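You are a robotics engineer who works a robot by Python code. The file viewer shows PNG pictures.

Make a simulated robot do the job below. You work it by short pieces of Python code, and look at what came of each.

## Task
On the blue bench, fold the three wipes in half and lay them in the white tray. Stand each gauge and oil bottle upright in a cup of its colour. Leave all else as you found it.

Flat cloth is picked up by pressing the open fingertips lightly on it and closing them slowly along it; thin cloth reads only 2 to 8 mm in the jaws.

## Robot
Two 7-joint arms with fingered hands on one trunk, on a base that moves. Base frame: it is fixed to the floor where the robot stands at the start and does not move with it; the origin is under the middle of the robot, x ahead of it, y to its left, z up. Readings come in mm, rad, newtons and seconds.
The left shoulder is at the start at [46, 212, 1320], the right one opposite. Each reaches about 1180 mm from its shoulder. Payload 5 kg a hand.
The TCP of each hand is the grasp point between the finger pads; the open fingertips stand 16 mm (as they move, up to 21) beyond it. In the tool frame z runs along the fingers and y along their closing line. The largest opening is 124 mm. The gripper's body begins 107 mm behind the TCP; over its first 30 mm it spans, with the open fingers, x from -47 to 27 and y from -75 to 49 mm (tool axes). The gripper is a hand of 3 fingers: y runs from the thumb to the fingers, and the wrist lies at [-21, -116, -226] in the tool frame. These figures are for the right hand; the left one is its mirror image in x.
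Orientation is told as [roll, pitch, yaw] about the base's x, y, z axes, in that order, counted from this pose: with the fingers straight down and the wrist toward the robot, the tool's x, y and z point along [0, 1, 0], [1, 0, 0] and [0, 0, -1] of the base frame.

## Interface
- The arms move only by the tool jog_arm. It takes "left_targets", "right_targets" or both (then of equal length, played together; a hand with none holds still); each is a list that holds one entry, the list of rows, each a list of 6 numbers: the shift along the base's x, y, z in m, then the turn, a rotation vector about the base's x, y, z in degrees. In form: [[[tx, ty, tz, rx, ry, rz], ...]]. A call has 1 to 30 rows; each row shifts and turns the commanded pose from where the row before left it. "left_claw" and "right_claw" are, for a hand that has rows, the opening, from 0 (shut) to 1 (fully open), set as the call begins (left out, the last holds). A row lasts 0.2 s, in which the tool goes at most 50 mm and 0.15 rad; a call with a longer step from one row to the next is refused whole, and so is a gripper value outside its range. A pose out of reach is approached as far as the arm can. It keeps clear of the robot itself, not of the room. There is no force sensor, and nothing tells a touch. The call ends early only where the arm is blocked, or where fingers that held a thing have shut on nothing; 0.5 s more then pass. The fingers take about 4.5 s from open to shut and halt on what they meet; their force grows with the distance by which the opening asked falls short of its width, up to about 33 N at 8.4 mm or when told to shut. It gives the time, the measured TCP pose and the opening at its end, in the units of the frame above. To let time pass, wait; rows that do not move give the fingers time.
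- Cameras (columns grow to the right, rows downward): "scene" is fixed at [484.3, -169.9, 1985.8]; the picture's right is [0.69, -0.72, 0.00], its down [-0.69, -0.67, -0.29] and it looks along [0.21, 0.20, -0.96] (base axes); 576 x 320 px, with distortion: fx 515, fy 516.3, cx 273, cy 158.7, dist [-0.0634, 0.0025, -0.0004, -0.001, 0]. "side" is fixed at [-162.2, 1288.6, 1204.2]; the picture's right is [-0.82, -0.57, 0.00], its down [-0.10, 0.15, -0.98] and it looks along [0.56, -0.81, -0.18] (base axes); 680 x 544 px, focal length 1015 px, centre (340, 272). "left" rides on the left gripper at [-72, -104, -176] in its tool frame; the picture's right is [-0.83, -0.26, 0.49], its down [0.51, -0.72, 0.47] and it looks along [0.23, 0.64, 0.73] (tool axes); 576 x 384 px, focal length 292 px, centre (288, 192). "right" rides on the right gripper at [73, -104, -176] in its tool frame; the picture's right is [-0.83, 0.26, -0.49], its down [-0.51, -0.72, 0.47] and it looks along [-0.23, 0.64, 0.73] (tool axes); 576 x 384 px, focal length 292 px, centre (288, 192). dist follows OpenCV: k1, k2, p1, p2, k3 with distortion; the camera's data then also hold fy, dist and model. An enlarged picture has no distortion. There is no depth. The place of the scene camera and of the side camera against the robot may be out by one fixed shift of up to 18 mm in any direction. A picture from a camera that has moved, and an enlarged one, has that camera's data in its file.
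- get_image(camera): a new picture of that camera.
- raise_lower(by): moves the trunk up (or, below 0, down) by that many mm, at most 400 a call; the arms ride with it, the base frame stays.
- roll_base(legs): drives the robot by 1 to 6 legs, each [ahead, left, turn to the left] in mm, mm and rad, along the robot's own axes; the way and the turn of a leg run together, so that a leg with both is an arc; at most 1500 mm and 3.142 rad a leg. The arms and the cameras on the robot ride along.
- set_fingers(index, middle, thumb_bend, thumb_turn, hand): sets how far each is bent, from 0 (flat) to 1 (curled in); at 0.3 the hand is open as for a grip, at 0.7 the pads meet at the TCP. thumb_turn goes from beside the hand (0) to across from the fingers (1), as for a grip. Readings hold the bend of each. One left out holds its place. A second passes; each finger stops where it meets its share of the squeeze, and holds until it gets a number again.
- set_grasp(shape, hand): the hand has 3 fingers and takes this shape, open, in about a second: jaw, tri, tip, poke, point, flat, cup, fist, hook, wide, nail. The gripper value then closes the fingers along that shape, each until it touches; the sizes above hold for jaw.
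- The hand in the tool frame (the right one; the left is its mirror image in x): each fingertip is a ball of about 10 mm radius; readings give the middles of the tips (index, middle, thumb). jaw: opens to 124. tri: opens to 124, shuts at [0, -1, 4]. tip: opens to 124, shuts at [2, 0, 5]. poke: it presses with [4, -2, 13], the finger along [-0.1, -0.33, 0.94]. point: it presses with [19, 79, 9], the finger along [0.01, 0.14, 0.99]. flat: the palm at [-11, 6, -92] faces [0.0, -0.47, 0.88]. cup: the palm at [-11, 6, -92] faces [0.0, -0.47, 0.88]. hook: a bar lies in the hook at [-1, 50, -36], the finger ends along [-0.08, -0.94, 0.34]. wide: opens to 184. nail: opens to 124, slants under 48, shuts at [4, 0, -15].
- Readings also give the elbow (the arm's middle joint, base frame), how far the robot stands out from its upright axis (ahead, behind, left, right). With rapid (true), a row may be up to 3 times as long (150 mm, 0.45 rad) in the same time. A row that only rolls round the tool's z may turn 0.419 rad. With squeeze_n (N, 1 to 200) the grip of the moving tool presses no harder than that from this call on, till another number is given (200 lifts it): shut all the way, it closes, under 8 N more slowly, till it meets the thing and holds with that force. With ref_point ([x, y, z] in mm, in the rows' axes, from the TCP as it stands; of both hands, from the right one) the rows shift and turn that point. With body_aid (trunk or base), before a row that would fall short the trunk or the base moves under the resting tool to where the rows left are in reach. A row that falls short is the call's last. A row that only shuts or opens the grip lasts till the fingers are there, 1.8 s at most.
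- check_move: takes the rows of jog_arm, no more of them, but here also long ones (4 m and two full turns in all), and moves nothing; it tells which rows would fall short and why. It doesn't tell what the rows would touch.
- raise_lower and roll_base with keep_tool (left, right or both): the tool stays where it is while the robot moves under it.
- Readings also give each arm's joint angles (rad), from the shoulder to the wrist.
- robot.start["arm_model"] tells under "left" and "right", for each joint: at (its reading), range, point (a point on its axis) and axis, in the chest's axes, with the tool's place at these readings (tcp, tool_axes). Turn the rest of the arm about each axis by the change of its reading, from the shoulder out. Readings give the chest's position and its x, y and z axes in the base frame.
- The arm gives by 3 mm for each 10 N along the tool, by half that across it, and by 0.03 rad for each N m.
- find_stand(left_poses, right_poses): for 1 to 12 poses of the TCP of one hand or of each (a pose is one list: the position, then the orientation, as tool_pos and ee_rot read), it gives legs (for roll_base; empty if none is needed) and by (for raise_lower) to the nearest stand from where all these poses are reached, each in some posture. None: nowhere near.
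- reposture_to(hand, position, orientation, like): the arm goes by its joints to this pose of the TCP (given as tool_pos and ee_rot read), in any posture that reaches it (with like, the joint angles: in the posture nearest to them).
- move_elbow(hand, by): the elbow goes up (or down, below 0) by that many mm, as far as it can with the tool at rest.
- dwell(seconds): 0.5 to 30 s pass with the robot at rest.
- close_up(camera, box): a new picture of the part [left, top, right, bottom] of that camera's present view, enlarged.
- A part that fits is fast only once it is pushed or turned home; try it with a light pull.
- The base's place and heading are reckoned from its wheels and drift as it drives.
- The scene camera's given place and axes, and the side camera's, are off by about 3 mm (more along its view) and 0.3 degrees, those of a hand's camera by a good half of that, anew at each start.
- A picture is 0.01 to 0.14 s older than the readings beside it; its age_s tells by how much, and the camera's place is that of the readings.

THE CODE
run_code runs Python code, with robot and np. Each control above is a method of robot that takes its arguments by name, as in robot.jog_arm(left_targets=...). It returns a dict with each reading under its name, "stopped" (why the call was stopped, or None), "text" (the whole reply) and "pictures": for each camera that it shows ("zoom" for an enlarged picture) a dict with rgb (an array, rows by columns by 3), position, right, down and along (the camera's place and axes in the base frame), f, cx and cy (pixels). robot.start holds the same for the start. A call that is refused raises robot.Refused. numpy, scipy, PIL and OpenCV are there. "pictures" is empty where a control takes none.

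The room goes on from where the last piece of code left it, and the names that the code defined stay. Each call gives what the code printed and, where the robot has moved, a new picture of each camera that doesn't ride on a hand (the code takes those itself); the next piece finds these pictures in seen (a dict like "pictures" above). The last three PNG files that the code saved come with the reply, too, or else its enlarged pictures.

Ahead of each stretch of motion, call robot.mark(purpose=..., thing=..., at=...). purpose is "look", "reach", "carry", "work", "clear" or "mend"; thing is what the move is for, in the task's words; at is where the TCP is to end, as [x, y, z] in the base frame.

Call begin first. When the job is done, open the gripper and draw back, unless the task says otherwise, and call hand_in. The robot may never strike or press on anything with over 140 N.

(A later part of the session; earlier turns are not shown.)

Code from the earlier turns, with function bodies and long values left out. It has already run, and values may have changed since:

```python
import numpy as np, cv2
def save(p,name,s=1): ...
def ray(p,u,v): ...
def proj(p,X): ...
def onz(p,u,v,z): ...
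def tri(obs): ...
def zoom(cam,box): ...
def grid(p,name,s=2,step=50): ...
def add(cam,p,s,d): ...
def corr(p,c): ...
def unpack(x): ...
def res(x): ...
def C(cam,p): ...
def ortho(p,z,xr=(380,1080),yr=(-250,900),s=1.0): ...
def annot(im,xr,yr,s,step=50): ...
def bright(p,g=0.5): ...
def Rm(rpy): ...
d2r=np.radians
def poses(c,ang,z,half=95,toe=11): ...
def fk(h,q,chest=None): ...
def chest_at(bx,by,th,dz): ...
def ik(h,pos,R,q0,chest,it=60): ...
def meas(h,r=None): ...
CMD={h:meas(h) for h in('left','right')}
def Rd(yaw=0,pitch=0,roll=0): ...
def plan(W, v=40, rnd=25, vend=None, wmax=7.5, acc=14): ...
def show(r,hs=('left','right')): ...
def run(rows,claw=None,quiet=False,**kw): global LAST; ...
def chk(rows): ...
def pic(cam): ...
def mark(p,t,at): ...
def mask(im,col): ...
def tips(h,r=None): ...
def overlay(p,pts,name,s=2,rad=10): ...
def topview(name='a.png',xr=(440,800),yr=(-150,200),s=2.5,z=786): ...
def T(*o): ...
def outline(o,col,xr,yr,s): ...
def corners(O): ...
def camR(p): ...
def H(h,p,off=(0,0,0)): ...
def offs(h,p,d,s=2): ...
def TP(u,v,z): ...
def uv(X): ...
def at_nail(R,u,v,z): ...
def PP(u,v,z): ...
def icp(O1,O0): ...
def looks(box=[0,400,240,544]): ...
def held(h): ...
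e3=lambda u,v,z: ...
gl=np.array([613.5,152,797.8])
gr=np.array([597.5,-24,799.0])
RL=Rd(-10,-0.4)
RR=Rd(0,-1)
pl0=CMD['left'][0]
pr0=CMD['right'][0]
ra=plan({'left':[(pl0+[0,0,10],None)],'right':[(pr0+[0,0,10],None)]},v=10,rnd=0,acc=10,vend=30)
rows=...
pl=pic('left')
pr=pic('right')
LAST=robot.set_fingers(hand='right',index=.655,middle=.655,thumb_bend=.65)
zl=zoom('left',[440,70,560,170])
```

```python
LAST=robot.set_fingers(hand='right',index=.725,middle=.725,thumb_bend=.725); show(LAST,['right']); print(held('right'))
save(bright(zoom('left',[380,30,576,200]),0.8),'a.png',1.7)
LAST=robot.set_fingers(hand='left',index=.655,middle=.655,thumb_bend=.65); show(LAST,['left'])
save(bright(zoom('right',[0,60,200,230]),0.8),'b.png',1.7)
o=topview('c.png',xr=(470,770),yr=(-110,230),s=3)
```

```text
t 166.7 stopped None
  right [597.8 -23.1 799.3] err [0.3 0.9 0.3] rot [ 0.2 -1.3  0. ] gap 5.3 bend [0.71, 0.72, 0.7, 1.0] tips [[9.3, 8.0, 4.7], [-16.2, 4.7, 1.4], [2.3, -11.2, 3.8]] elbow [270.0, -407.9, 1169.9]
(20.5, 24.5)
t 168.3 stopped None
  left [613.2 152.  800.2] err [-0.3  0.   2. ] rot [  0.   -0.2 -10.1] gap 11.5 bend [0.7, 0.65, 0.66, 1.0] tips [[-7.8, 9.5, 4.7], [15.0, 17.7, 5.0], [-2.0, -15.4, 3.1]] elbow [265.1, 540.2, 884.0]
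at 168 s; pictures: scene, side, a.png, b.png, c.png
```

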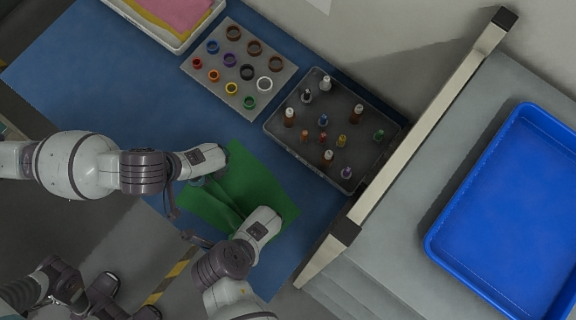

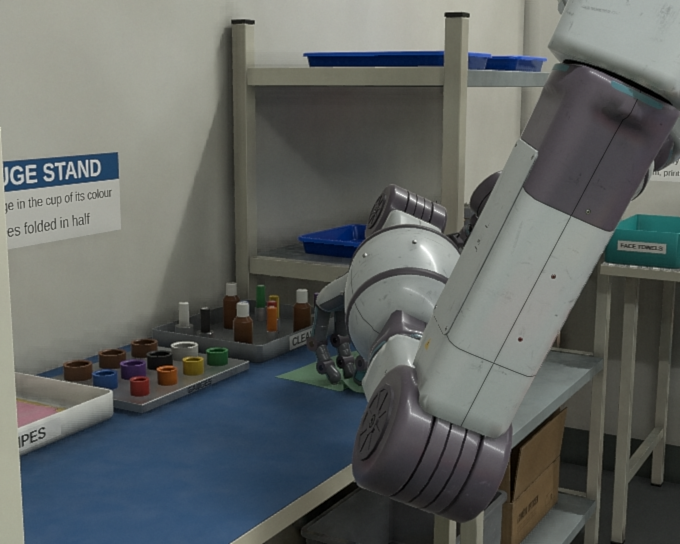

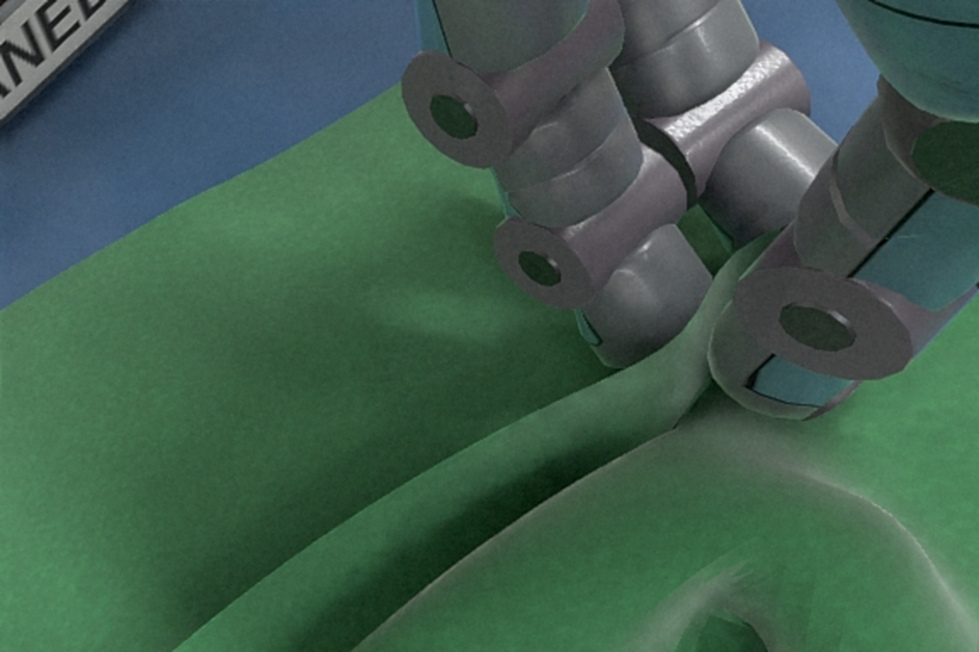

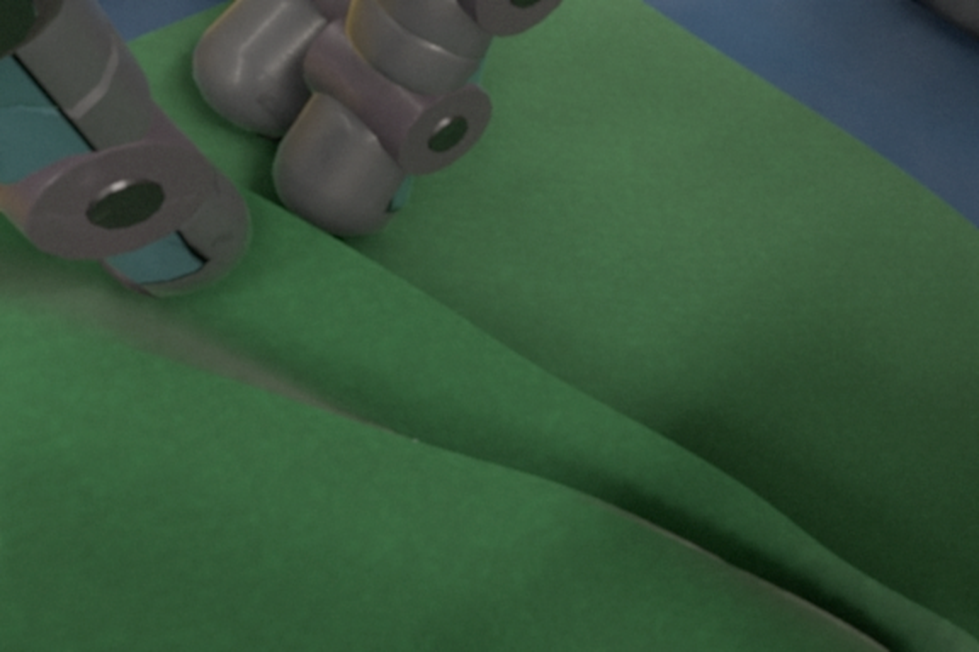

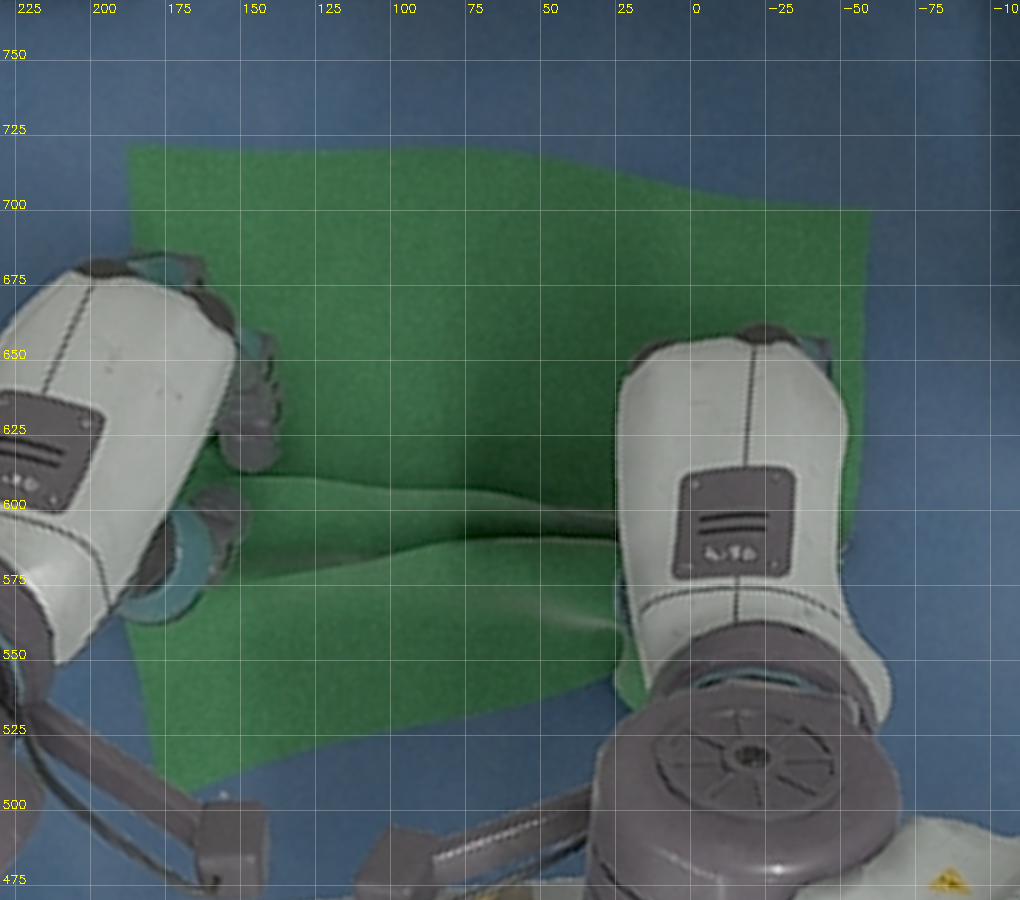

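```python
r=run({'left':np.array([[0,0,0.0015,0,0,0]])},quiet=True)
LAST=robot.set_fingers(hand='left',index=.725,middle=.725,thumb_bend=.725); show(LAST,['left']); print(held('left'))
save(bright(zoom('right',[0,60,200,230]),0.8),'b.png',1.7)
if held('left')[0]>19.3:
    pl0=CMD['left'][0]; pr0=CMD['right'][0]
    mark('carry','green wipe',pr0+[0,0,60])
    r=run(plan({'left':[(pl0+[0,0,60],None)],'right':[(pr0+[0,0,60],None)]},v=16,rnd=0,acc=6,vend=16)); print(held('left'),held('right'))
    save(bright(pic('left'),0.8),'a.png',2); save(bright(pic('right'),0.8),'c.png',2)
```

```text
t 169.6 stopped None
  left [612.9 152.1 800.3] err [-0.6  0.1  0.6] rot [  0.1  -0.1 -10.1] gap 5.4 bend [0.71, 0.72, 0.69, 1.0] tips [[-8.7, 8.2, 2.7], [14.9, 5.2, 1.2], [-3.2, -10.6, 2.7]] elbow [266.0, 539.9, 883.9]
(19.6, 24.1)
t 171.1 stopped None
  left [612.8 152.2 859.3] err [-0.7  0.2 -0.4] rot [  0.1  -0.2 -10.1] gap 5.0 bend [0.71, 0.72, 0.69, 1.0] tips [[-8.7, 8.2, 2.7], [14.9, 5.2, 1.2], [-3.2, -10.6, 2.7]] elbow [289.0, 531.1, 893.0]
  right [597.3 -23.7 858.9] err [-0.2  0.3 -0.1] rot [ 0.2 -1.3  0. ] gap 5.1 bend [0.71, 0.72, 0.7, 1.0] tips [[8.8, 8.0, 3.3], [-16.2, 4.7, 1.4], [2.3, -11.2, 3.8]] elbow [269.1, -418.1, 1203.9]
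(19.6, 24.1) (20.3, 24.5)
at 172 s; pictures: scene, side, b.png, a.png, c.png
```

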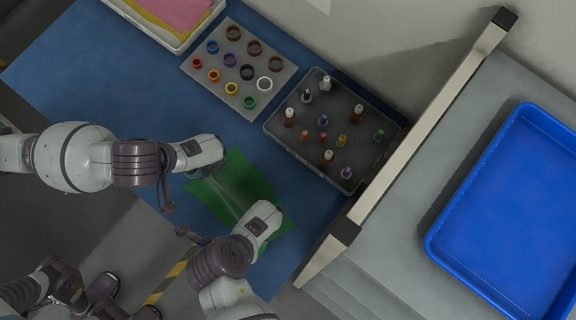

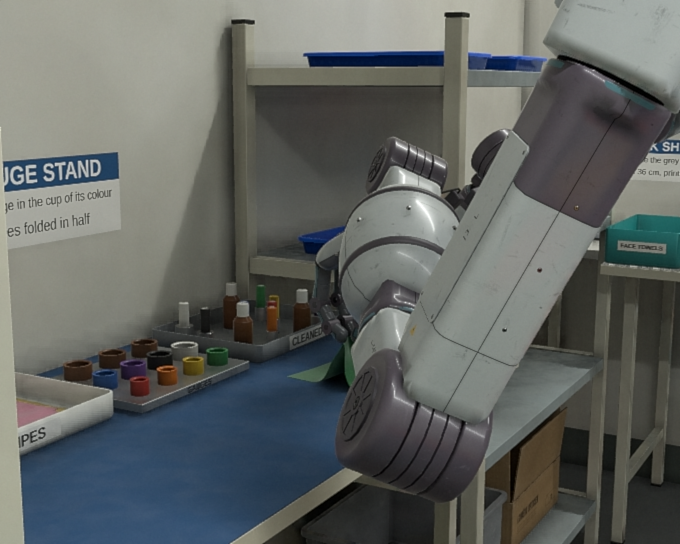

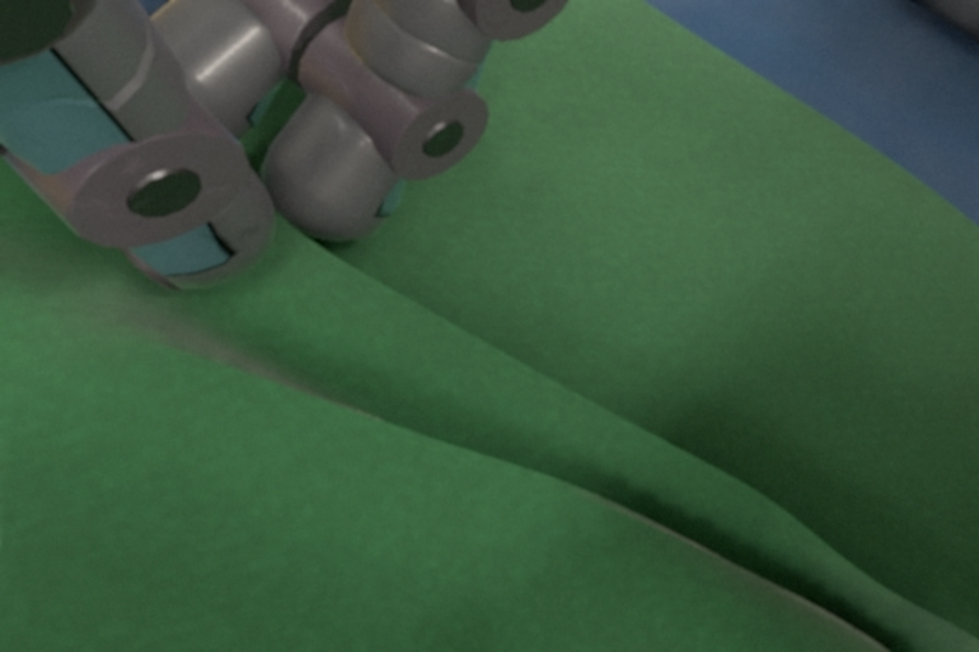

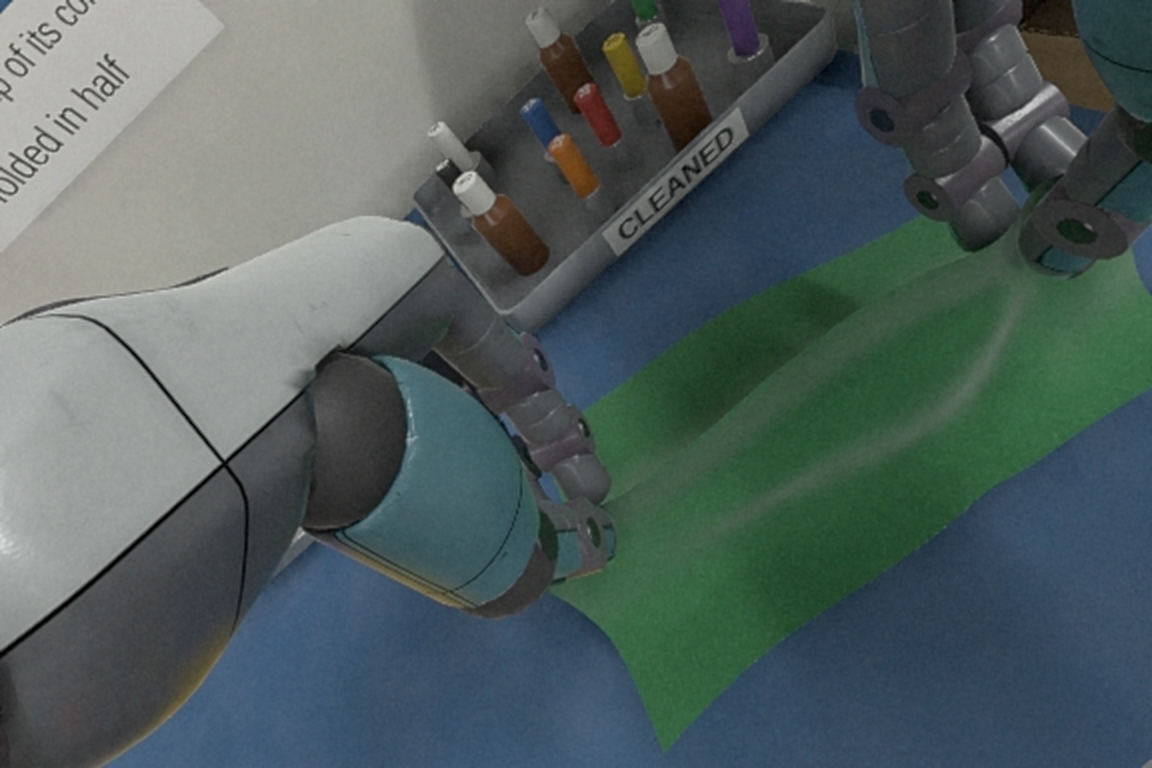

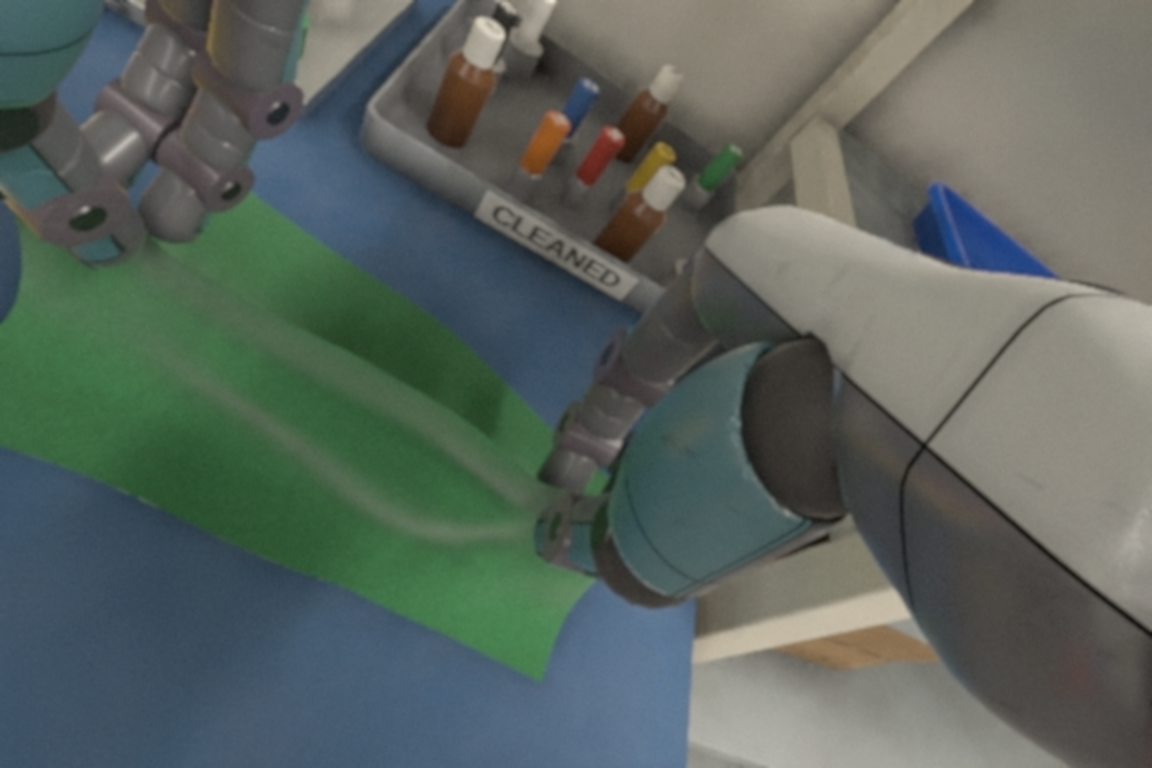

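```python
def two(M,psi,s,pit=0):
    n=np.array([-np.sin(d2r(psi)),np.cos(d2r(psi)),0]); M=np.array(M,float)
    return (M+n*s/2,Rd(psi-4.8,-0.4+pit)),(M-n*s/2,Rd(psi+5.2,-1+pit))
W=[two((610,85,940),-4,179),two((645,330,968),2,180),two(TP(-160,0,962),5.6,180)]
mark('carry','green wipe',W[-1][1][0])
rows=plan({'left':[w[0] for w in W],'right':[w[1] for w in W]},v=36,rnd=60,acc=10,vend=5); chk(rows)
r=run(rows); print(held('left'),held('right'))
save(bright(pic('left'),0.8),'a.png',2); save(bright(pic('right'),0.8),'b.png',2)
save(bright(zoom('side',[0,260,240,500]),0.8),'c.png',1.5)
```

```text
22 rows: every row is in reach
left fingertips at the last pose, as now bent (base frame): [[691.0, 673.0, 959.0], [688.0, 697.0, 961.0], [672.0, 679.0, 958.0]]
right fingertips at the last pose, as now bent (base frame): [[708.0, 514.0, 959.0], [710.0, 488.0, 961.0], [691.0, 503.0, 957.0]]
t 176.6 stopped None
  left [683.1 681.8 961.2] err [-0.9 -0.2 -0.8] rot [ 0.  -0.5  0.8] gap 5.0 bend [0.71, 0.72, 0.69, 1.0] tips [[-8.7, 8.2, 2.7], [14.9, 5.2, 1.2], [-3.2, -10.6, 2.7]] elbow [168.1, 830.1, 1038.1]
  right [702.  502.8 961.5] err [ 0.5 -0.  -0.5] rot [ 0.  -1.2 10.5] gap 5.0 bend [0.71, 0.72, 0.7, 1.0] tips [[8.8, 8.0, 3.3], [-16.2, 4.7, 1.4], [2.3, -11.8, 3.0]] elbow [539.0, 42.0, 1046.0]
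(19.6, 24.1) (20.8, 24.8)
at 177 s; pictures: scene, side, a.png, b.png, c.png
```

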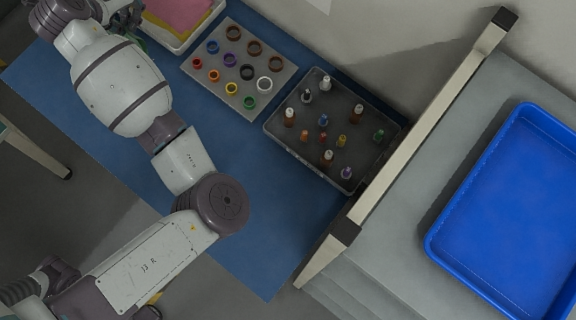

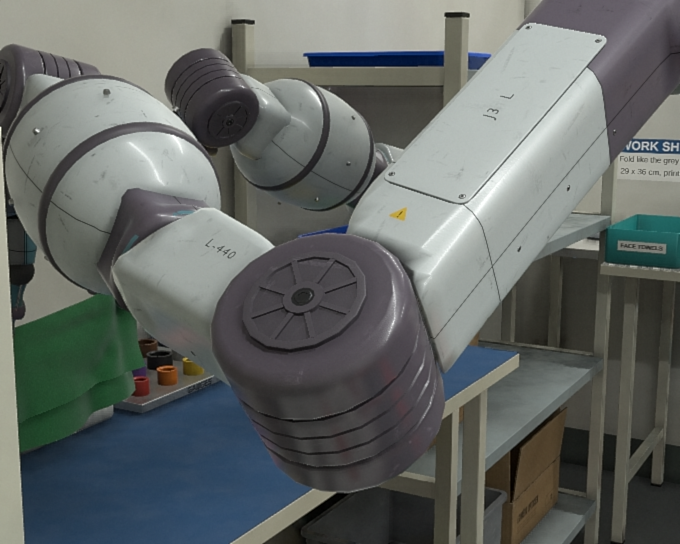

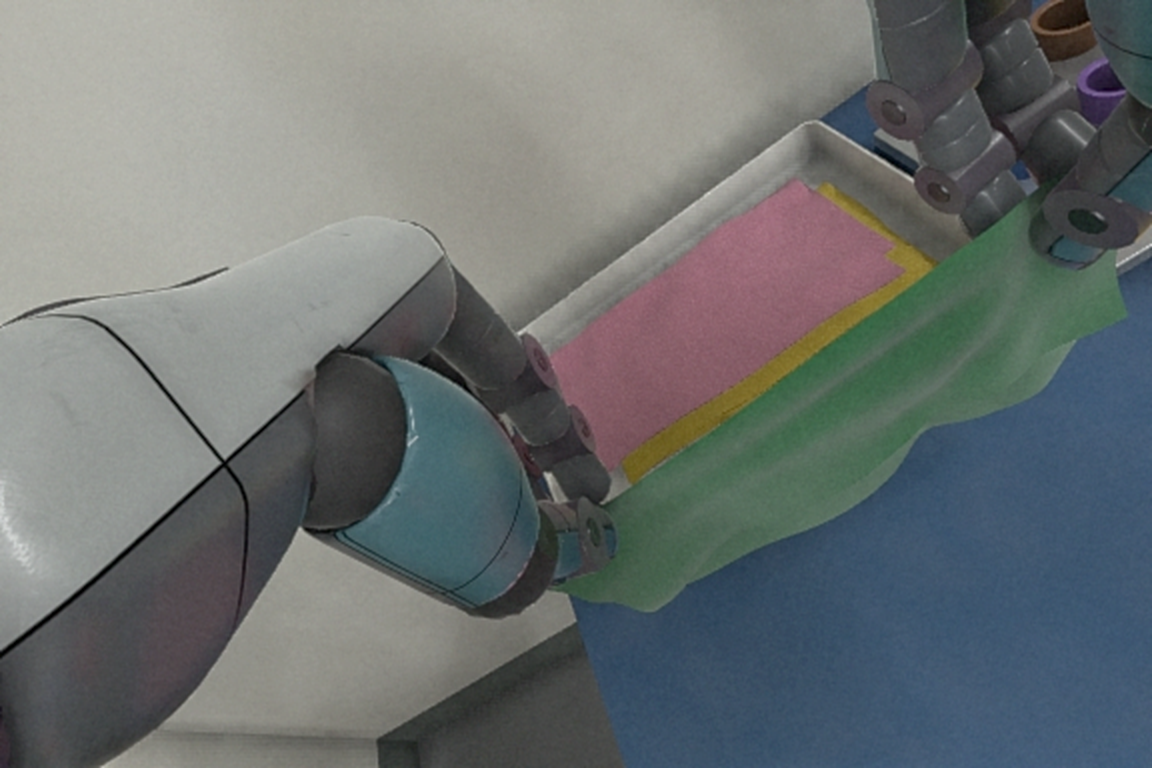

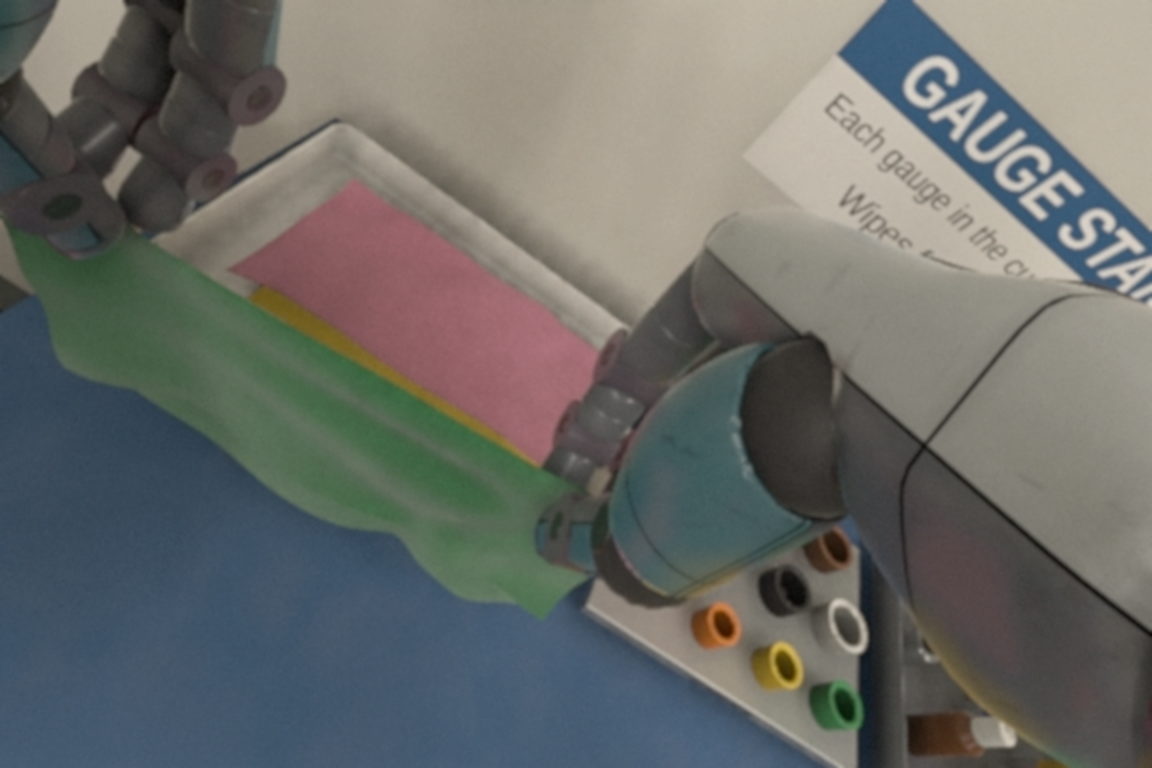

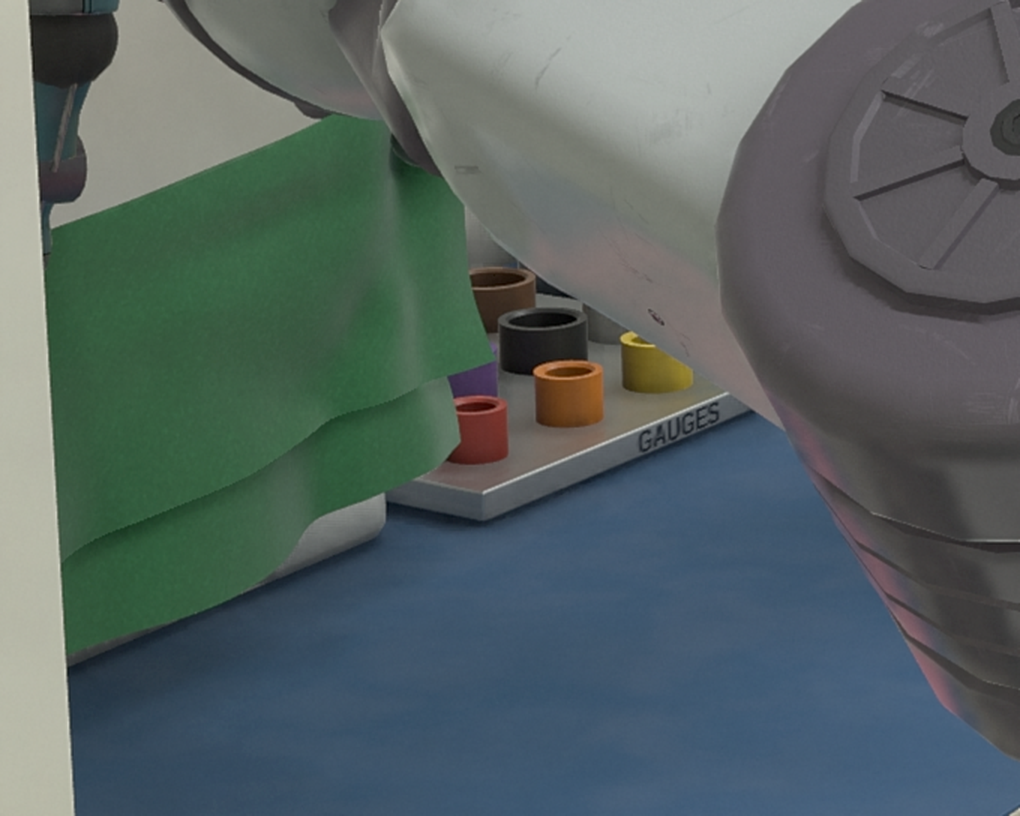

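```python
W=[two(TP(u,0,z),5.6,180) for u,z in ((-128,946),(-83,923),(-28,880),(20,845),(53,832))]
mark('carry','green wipe',W[-1][1][0])
rows=plan({'left':[w[0] for w in W],'right':[w[1] for w in W]},v=17,rnd=25,acc=6,vend=4); chk(rows)
r=run(rows); print(held('left'),held('right'))
save(bright(pic('left'),0.8),'a.png',2); save(bright(pic('right'),0.8),'b.png',2)
save(bright(zoom('side',[0,330,160,470]),0.8),'c.png',1.5)
```

```text
18 rows: every row is in reach
left fingertips at the last pose, as now bent (base frame): [[904.0, 694.0, 829.0], [900.0, 718.0, 831.0], [884.0, 700.0, 829.0]]
right fingertips at the last pose, as now bent (base frame): [[920.0, 535.0, 829.0], [922.0, 509.0, 831.0], [903.0, 524.0, 829.0]]
t 180.6 stopped None
  left [895.8 702.7 831.4] err [-0.2 -0.  -0.6] rot [-0.1 -0.2  0.7] gap 5.0 bend [0.71, 0.72, 0.69, 1.0] tips [[-8.7, 8.2, 2.7], [14.9, 5.2, 1.2], [-3.2, -10.6, 2.7]] elbow [338.1, 723.9, 1016.2]
  right [914.3 524.6 832.4] err [0.8 1.  0.4] rot [ 0.  -1.1 10.7] gap 5.0 bend [0.71, 0.72, 0.7, 1.0] tips [[8.8, 8.0, 3.3], [-16.2, 4.7, 1.4], [2.3, -11.8, 3.0]] elbow [546.9, 117.9, 1073.9]
(19.6, 24.1) (20.8, 24.8)
at 181 s; pictures: scene, side, a.png, b.png, c.png
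```

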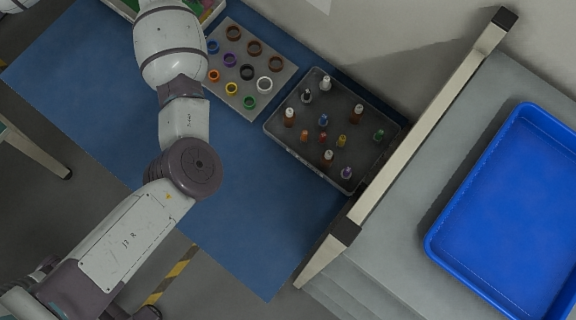

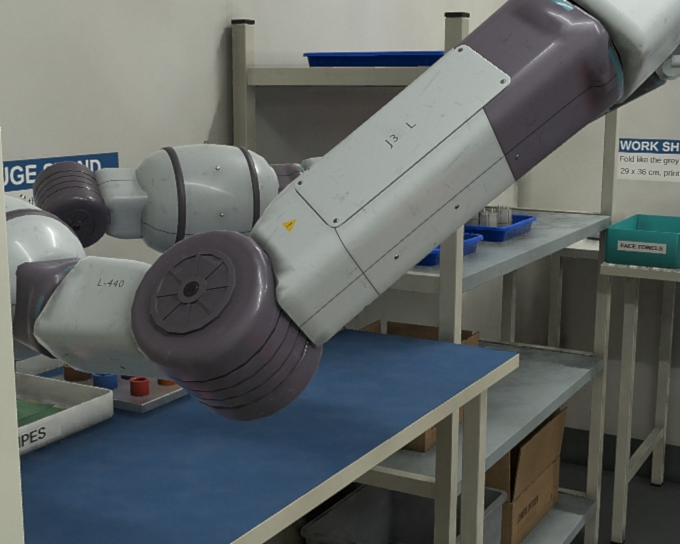

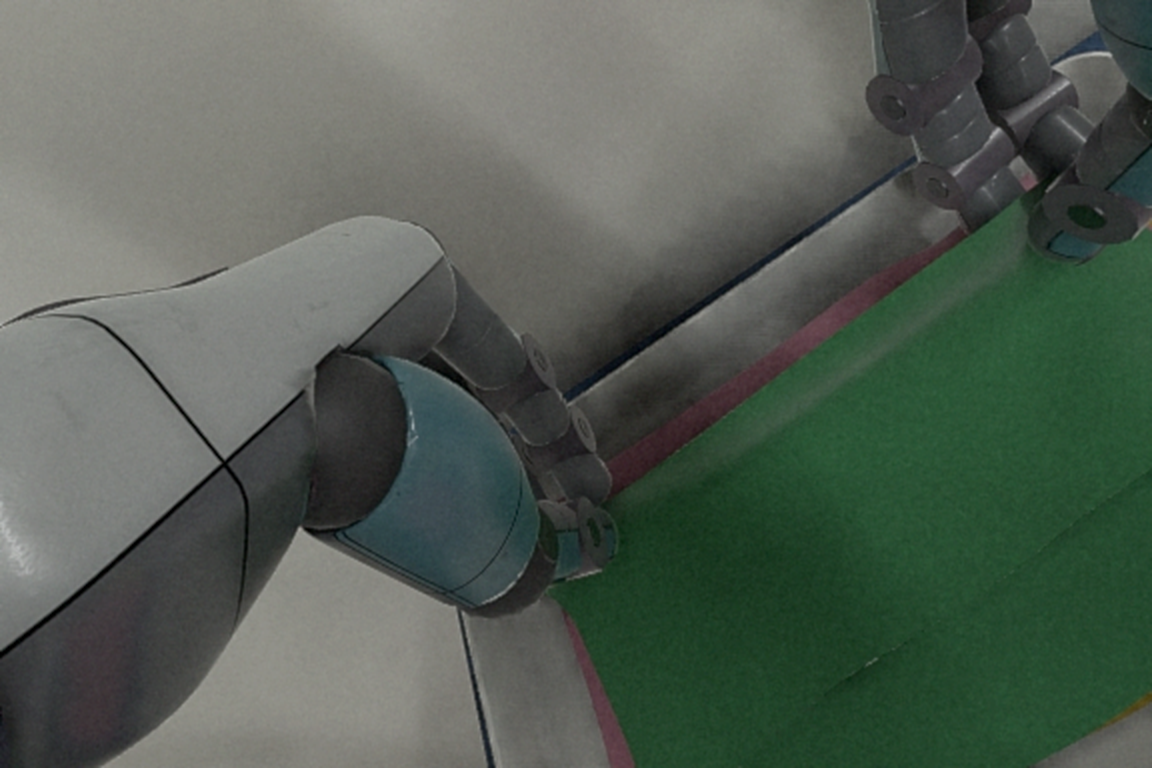

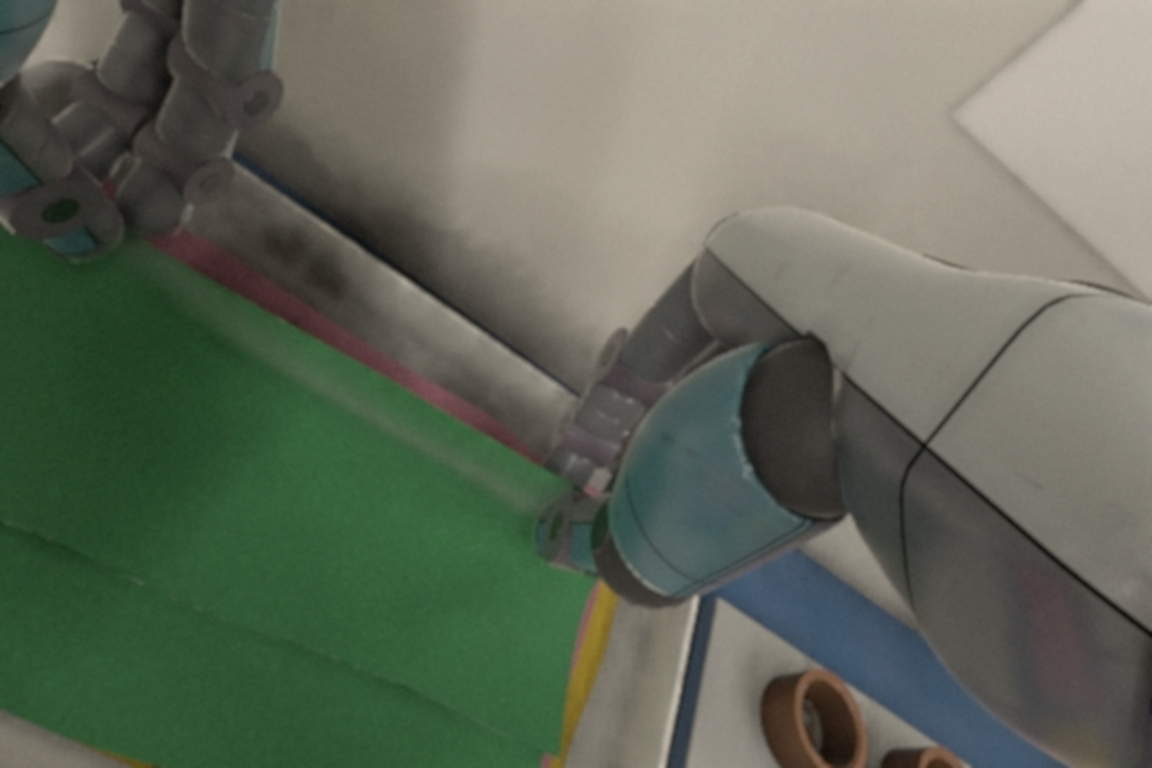

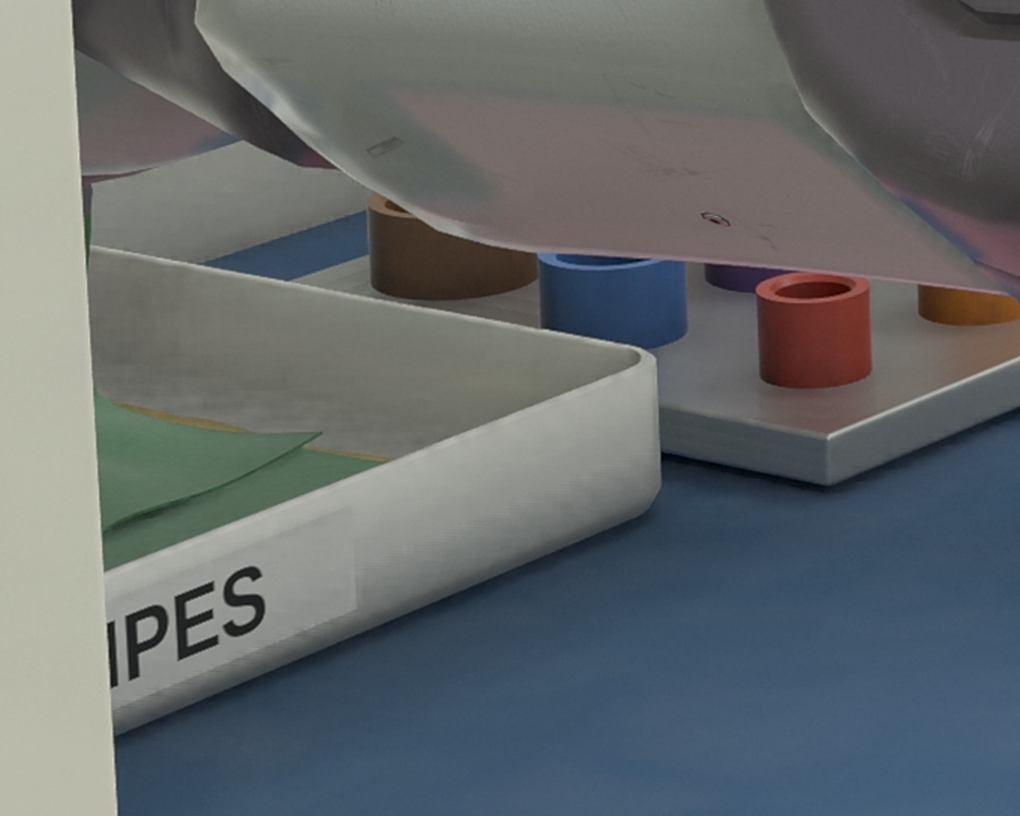

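```python
pl=pic('left'); pr=pic('right')
xr=(740,970); yr=(440,770)
o=ortho(H('left',pl),797,xr,yr,3.3); save(annot(bright(o,0.6),xr,yr,3.3,25),'a.png')
o=ortho(H('right',pr),797,xr,yr,3.3); save(annot(bright(o,0.6),xr,yr,3.3,25),'b.png')
save(bright(zoom('scene',[90,0,240,70]),0.8),'c.png',1.8)
```

```text
at 181 s; pictures: a.png, b.png, c.png
```

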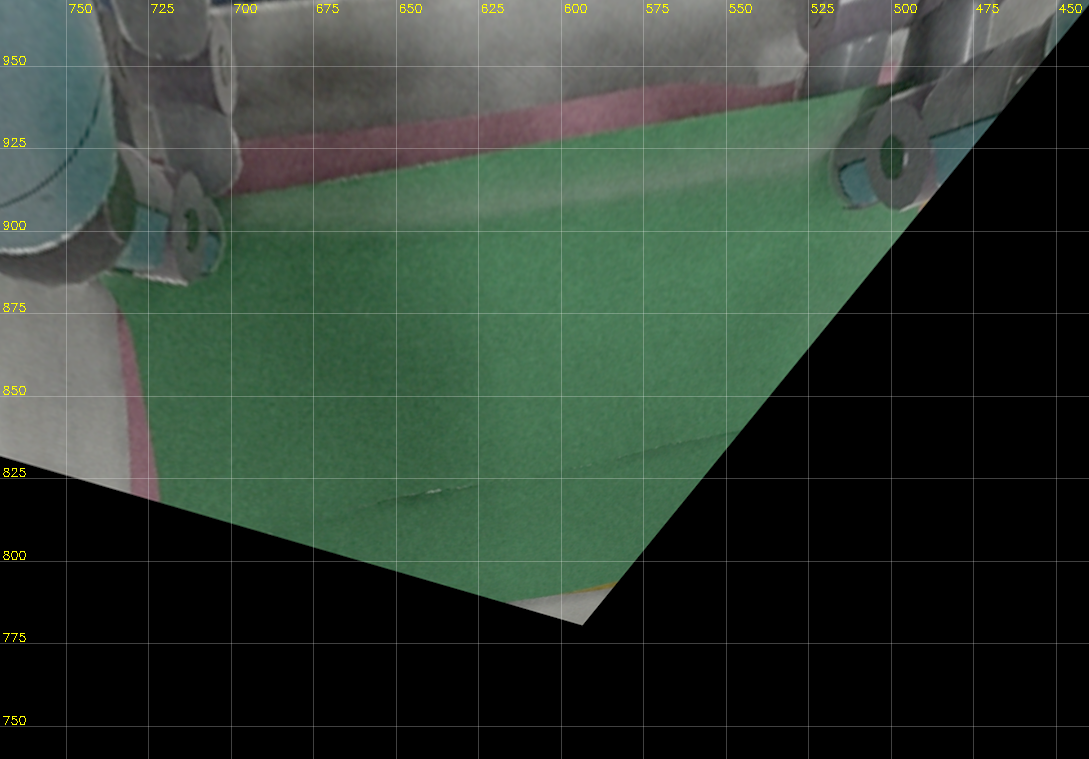

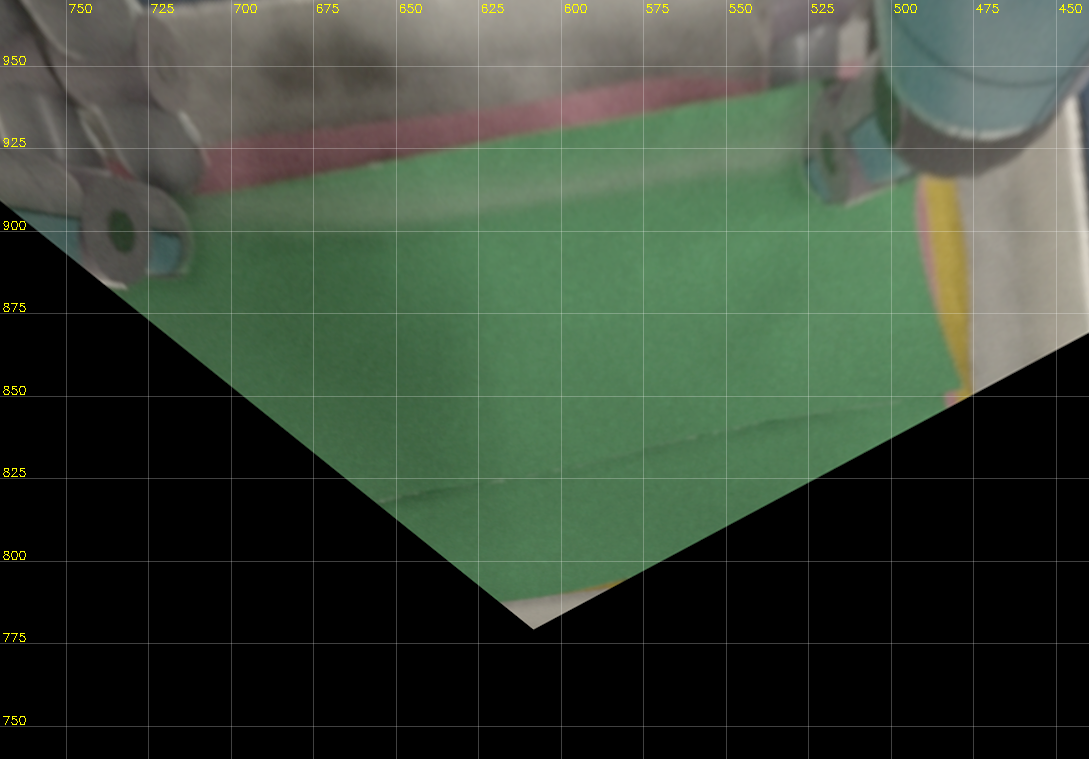

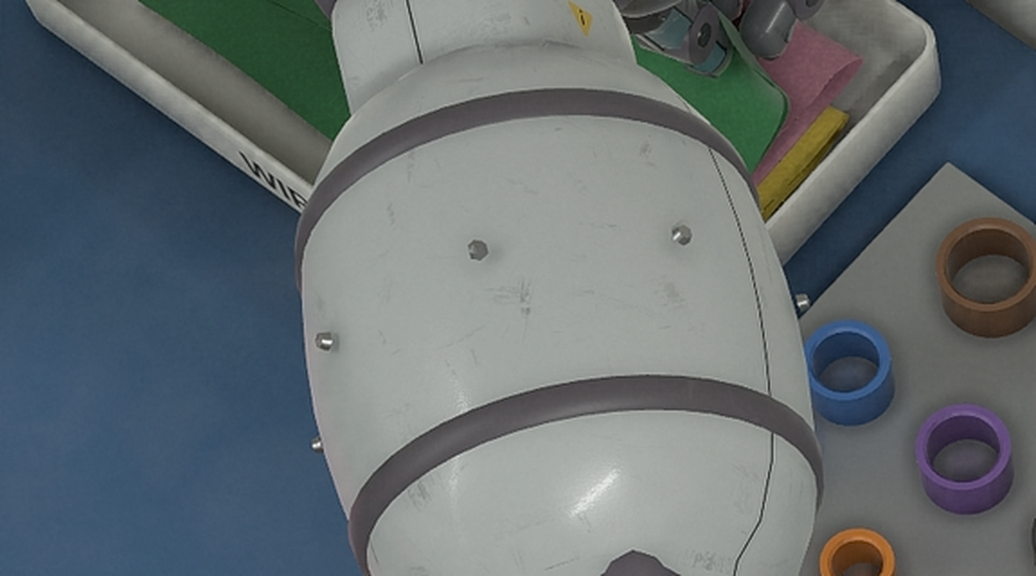

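```python
W=[two(TP(u,0,z),5.6,180) for u,z in ((12,868),(-27,908),(-48,911))]
mark('work','green wipe',W[-1][1][0])
rows=plan({'left':[w[0] for w in W],'right':[w[1] for w in W]},v=15,rnd=18,acc=6,vend=3); chk(rows)
r=run(rows); print(held('left'),held('right'))
pl=pic('left'); pr=pic('right')
save(bright(pl,0.7),'a.png',2); save(bright(pr,0.7),'b.png',2)
save(bright(zoom('side',[0,310,160,470]),0.8),'c.png',1.5)
```

```text
12 rows: every row is in reach
left fingertips at the last pose, as now bent (base frame): [[803.0, 684.0, 908.0], [800.0, 708.0, 910.0], [784.0, 690.0, 908.0]]
right fingertips at the last pose, as now bent (base frame): [[820.0, 524.0, 908.0], [822.0, 499.0, 910.0], [803.0, 514.0, 908.0]]
t 183.5 stopped None
  left [795.  693.1 910.1] err [-0.4  0.2 -0.9] rot [ 0.  -0.3  0.8] gap 5.0 bend [0.71, 0.72, 0.69, 1.0] tips [[-8.7, 8.2, 2.7], [14.9, 5.2, 1.2], [-3.2, -10.6, 2.7]] elbow [255.8, 784.0, 1018.8]
  right [813.8 513.8 910.3] err [ 0.8  0.1 -0.7] rot [ 0.1 -1.3 10.6] gap 5.0 bend [0.71, 0.72, 0.7, 1.0] tips [[8.8, 8.0, 3.3], [-16.2, 4.7, 1.4], [2.3, -11.8, 3.0]] elbow [546.9, 60.7, 1060.0]
(19.6, 24.1) (20.8, 24.8)
at 184 s; pictures: scene, side, a.png, b.png, c.png
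```

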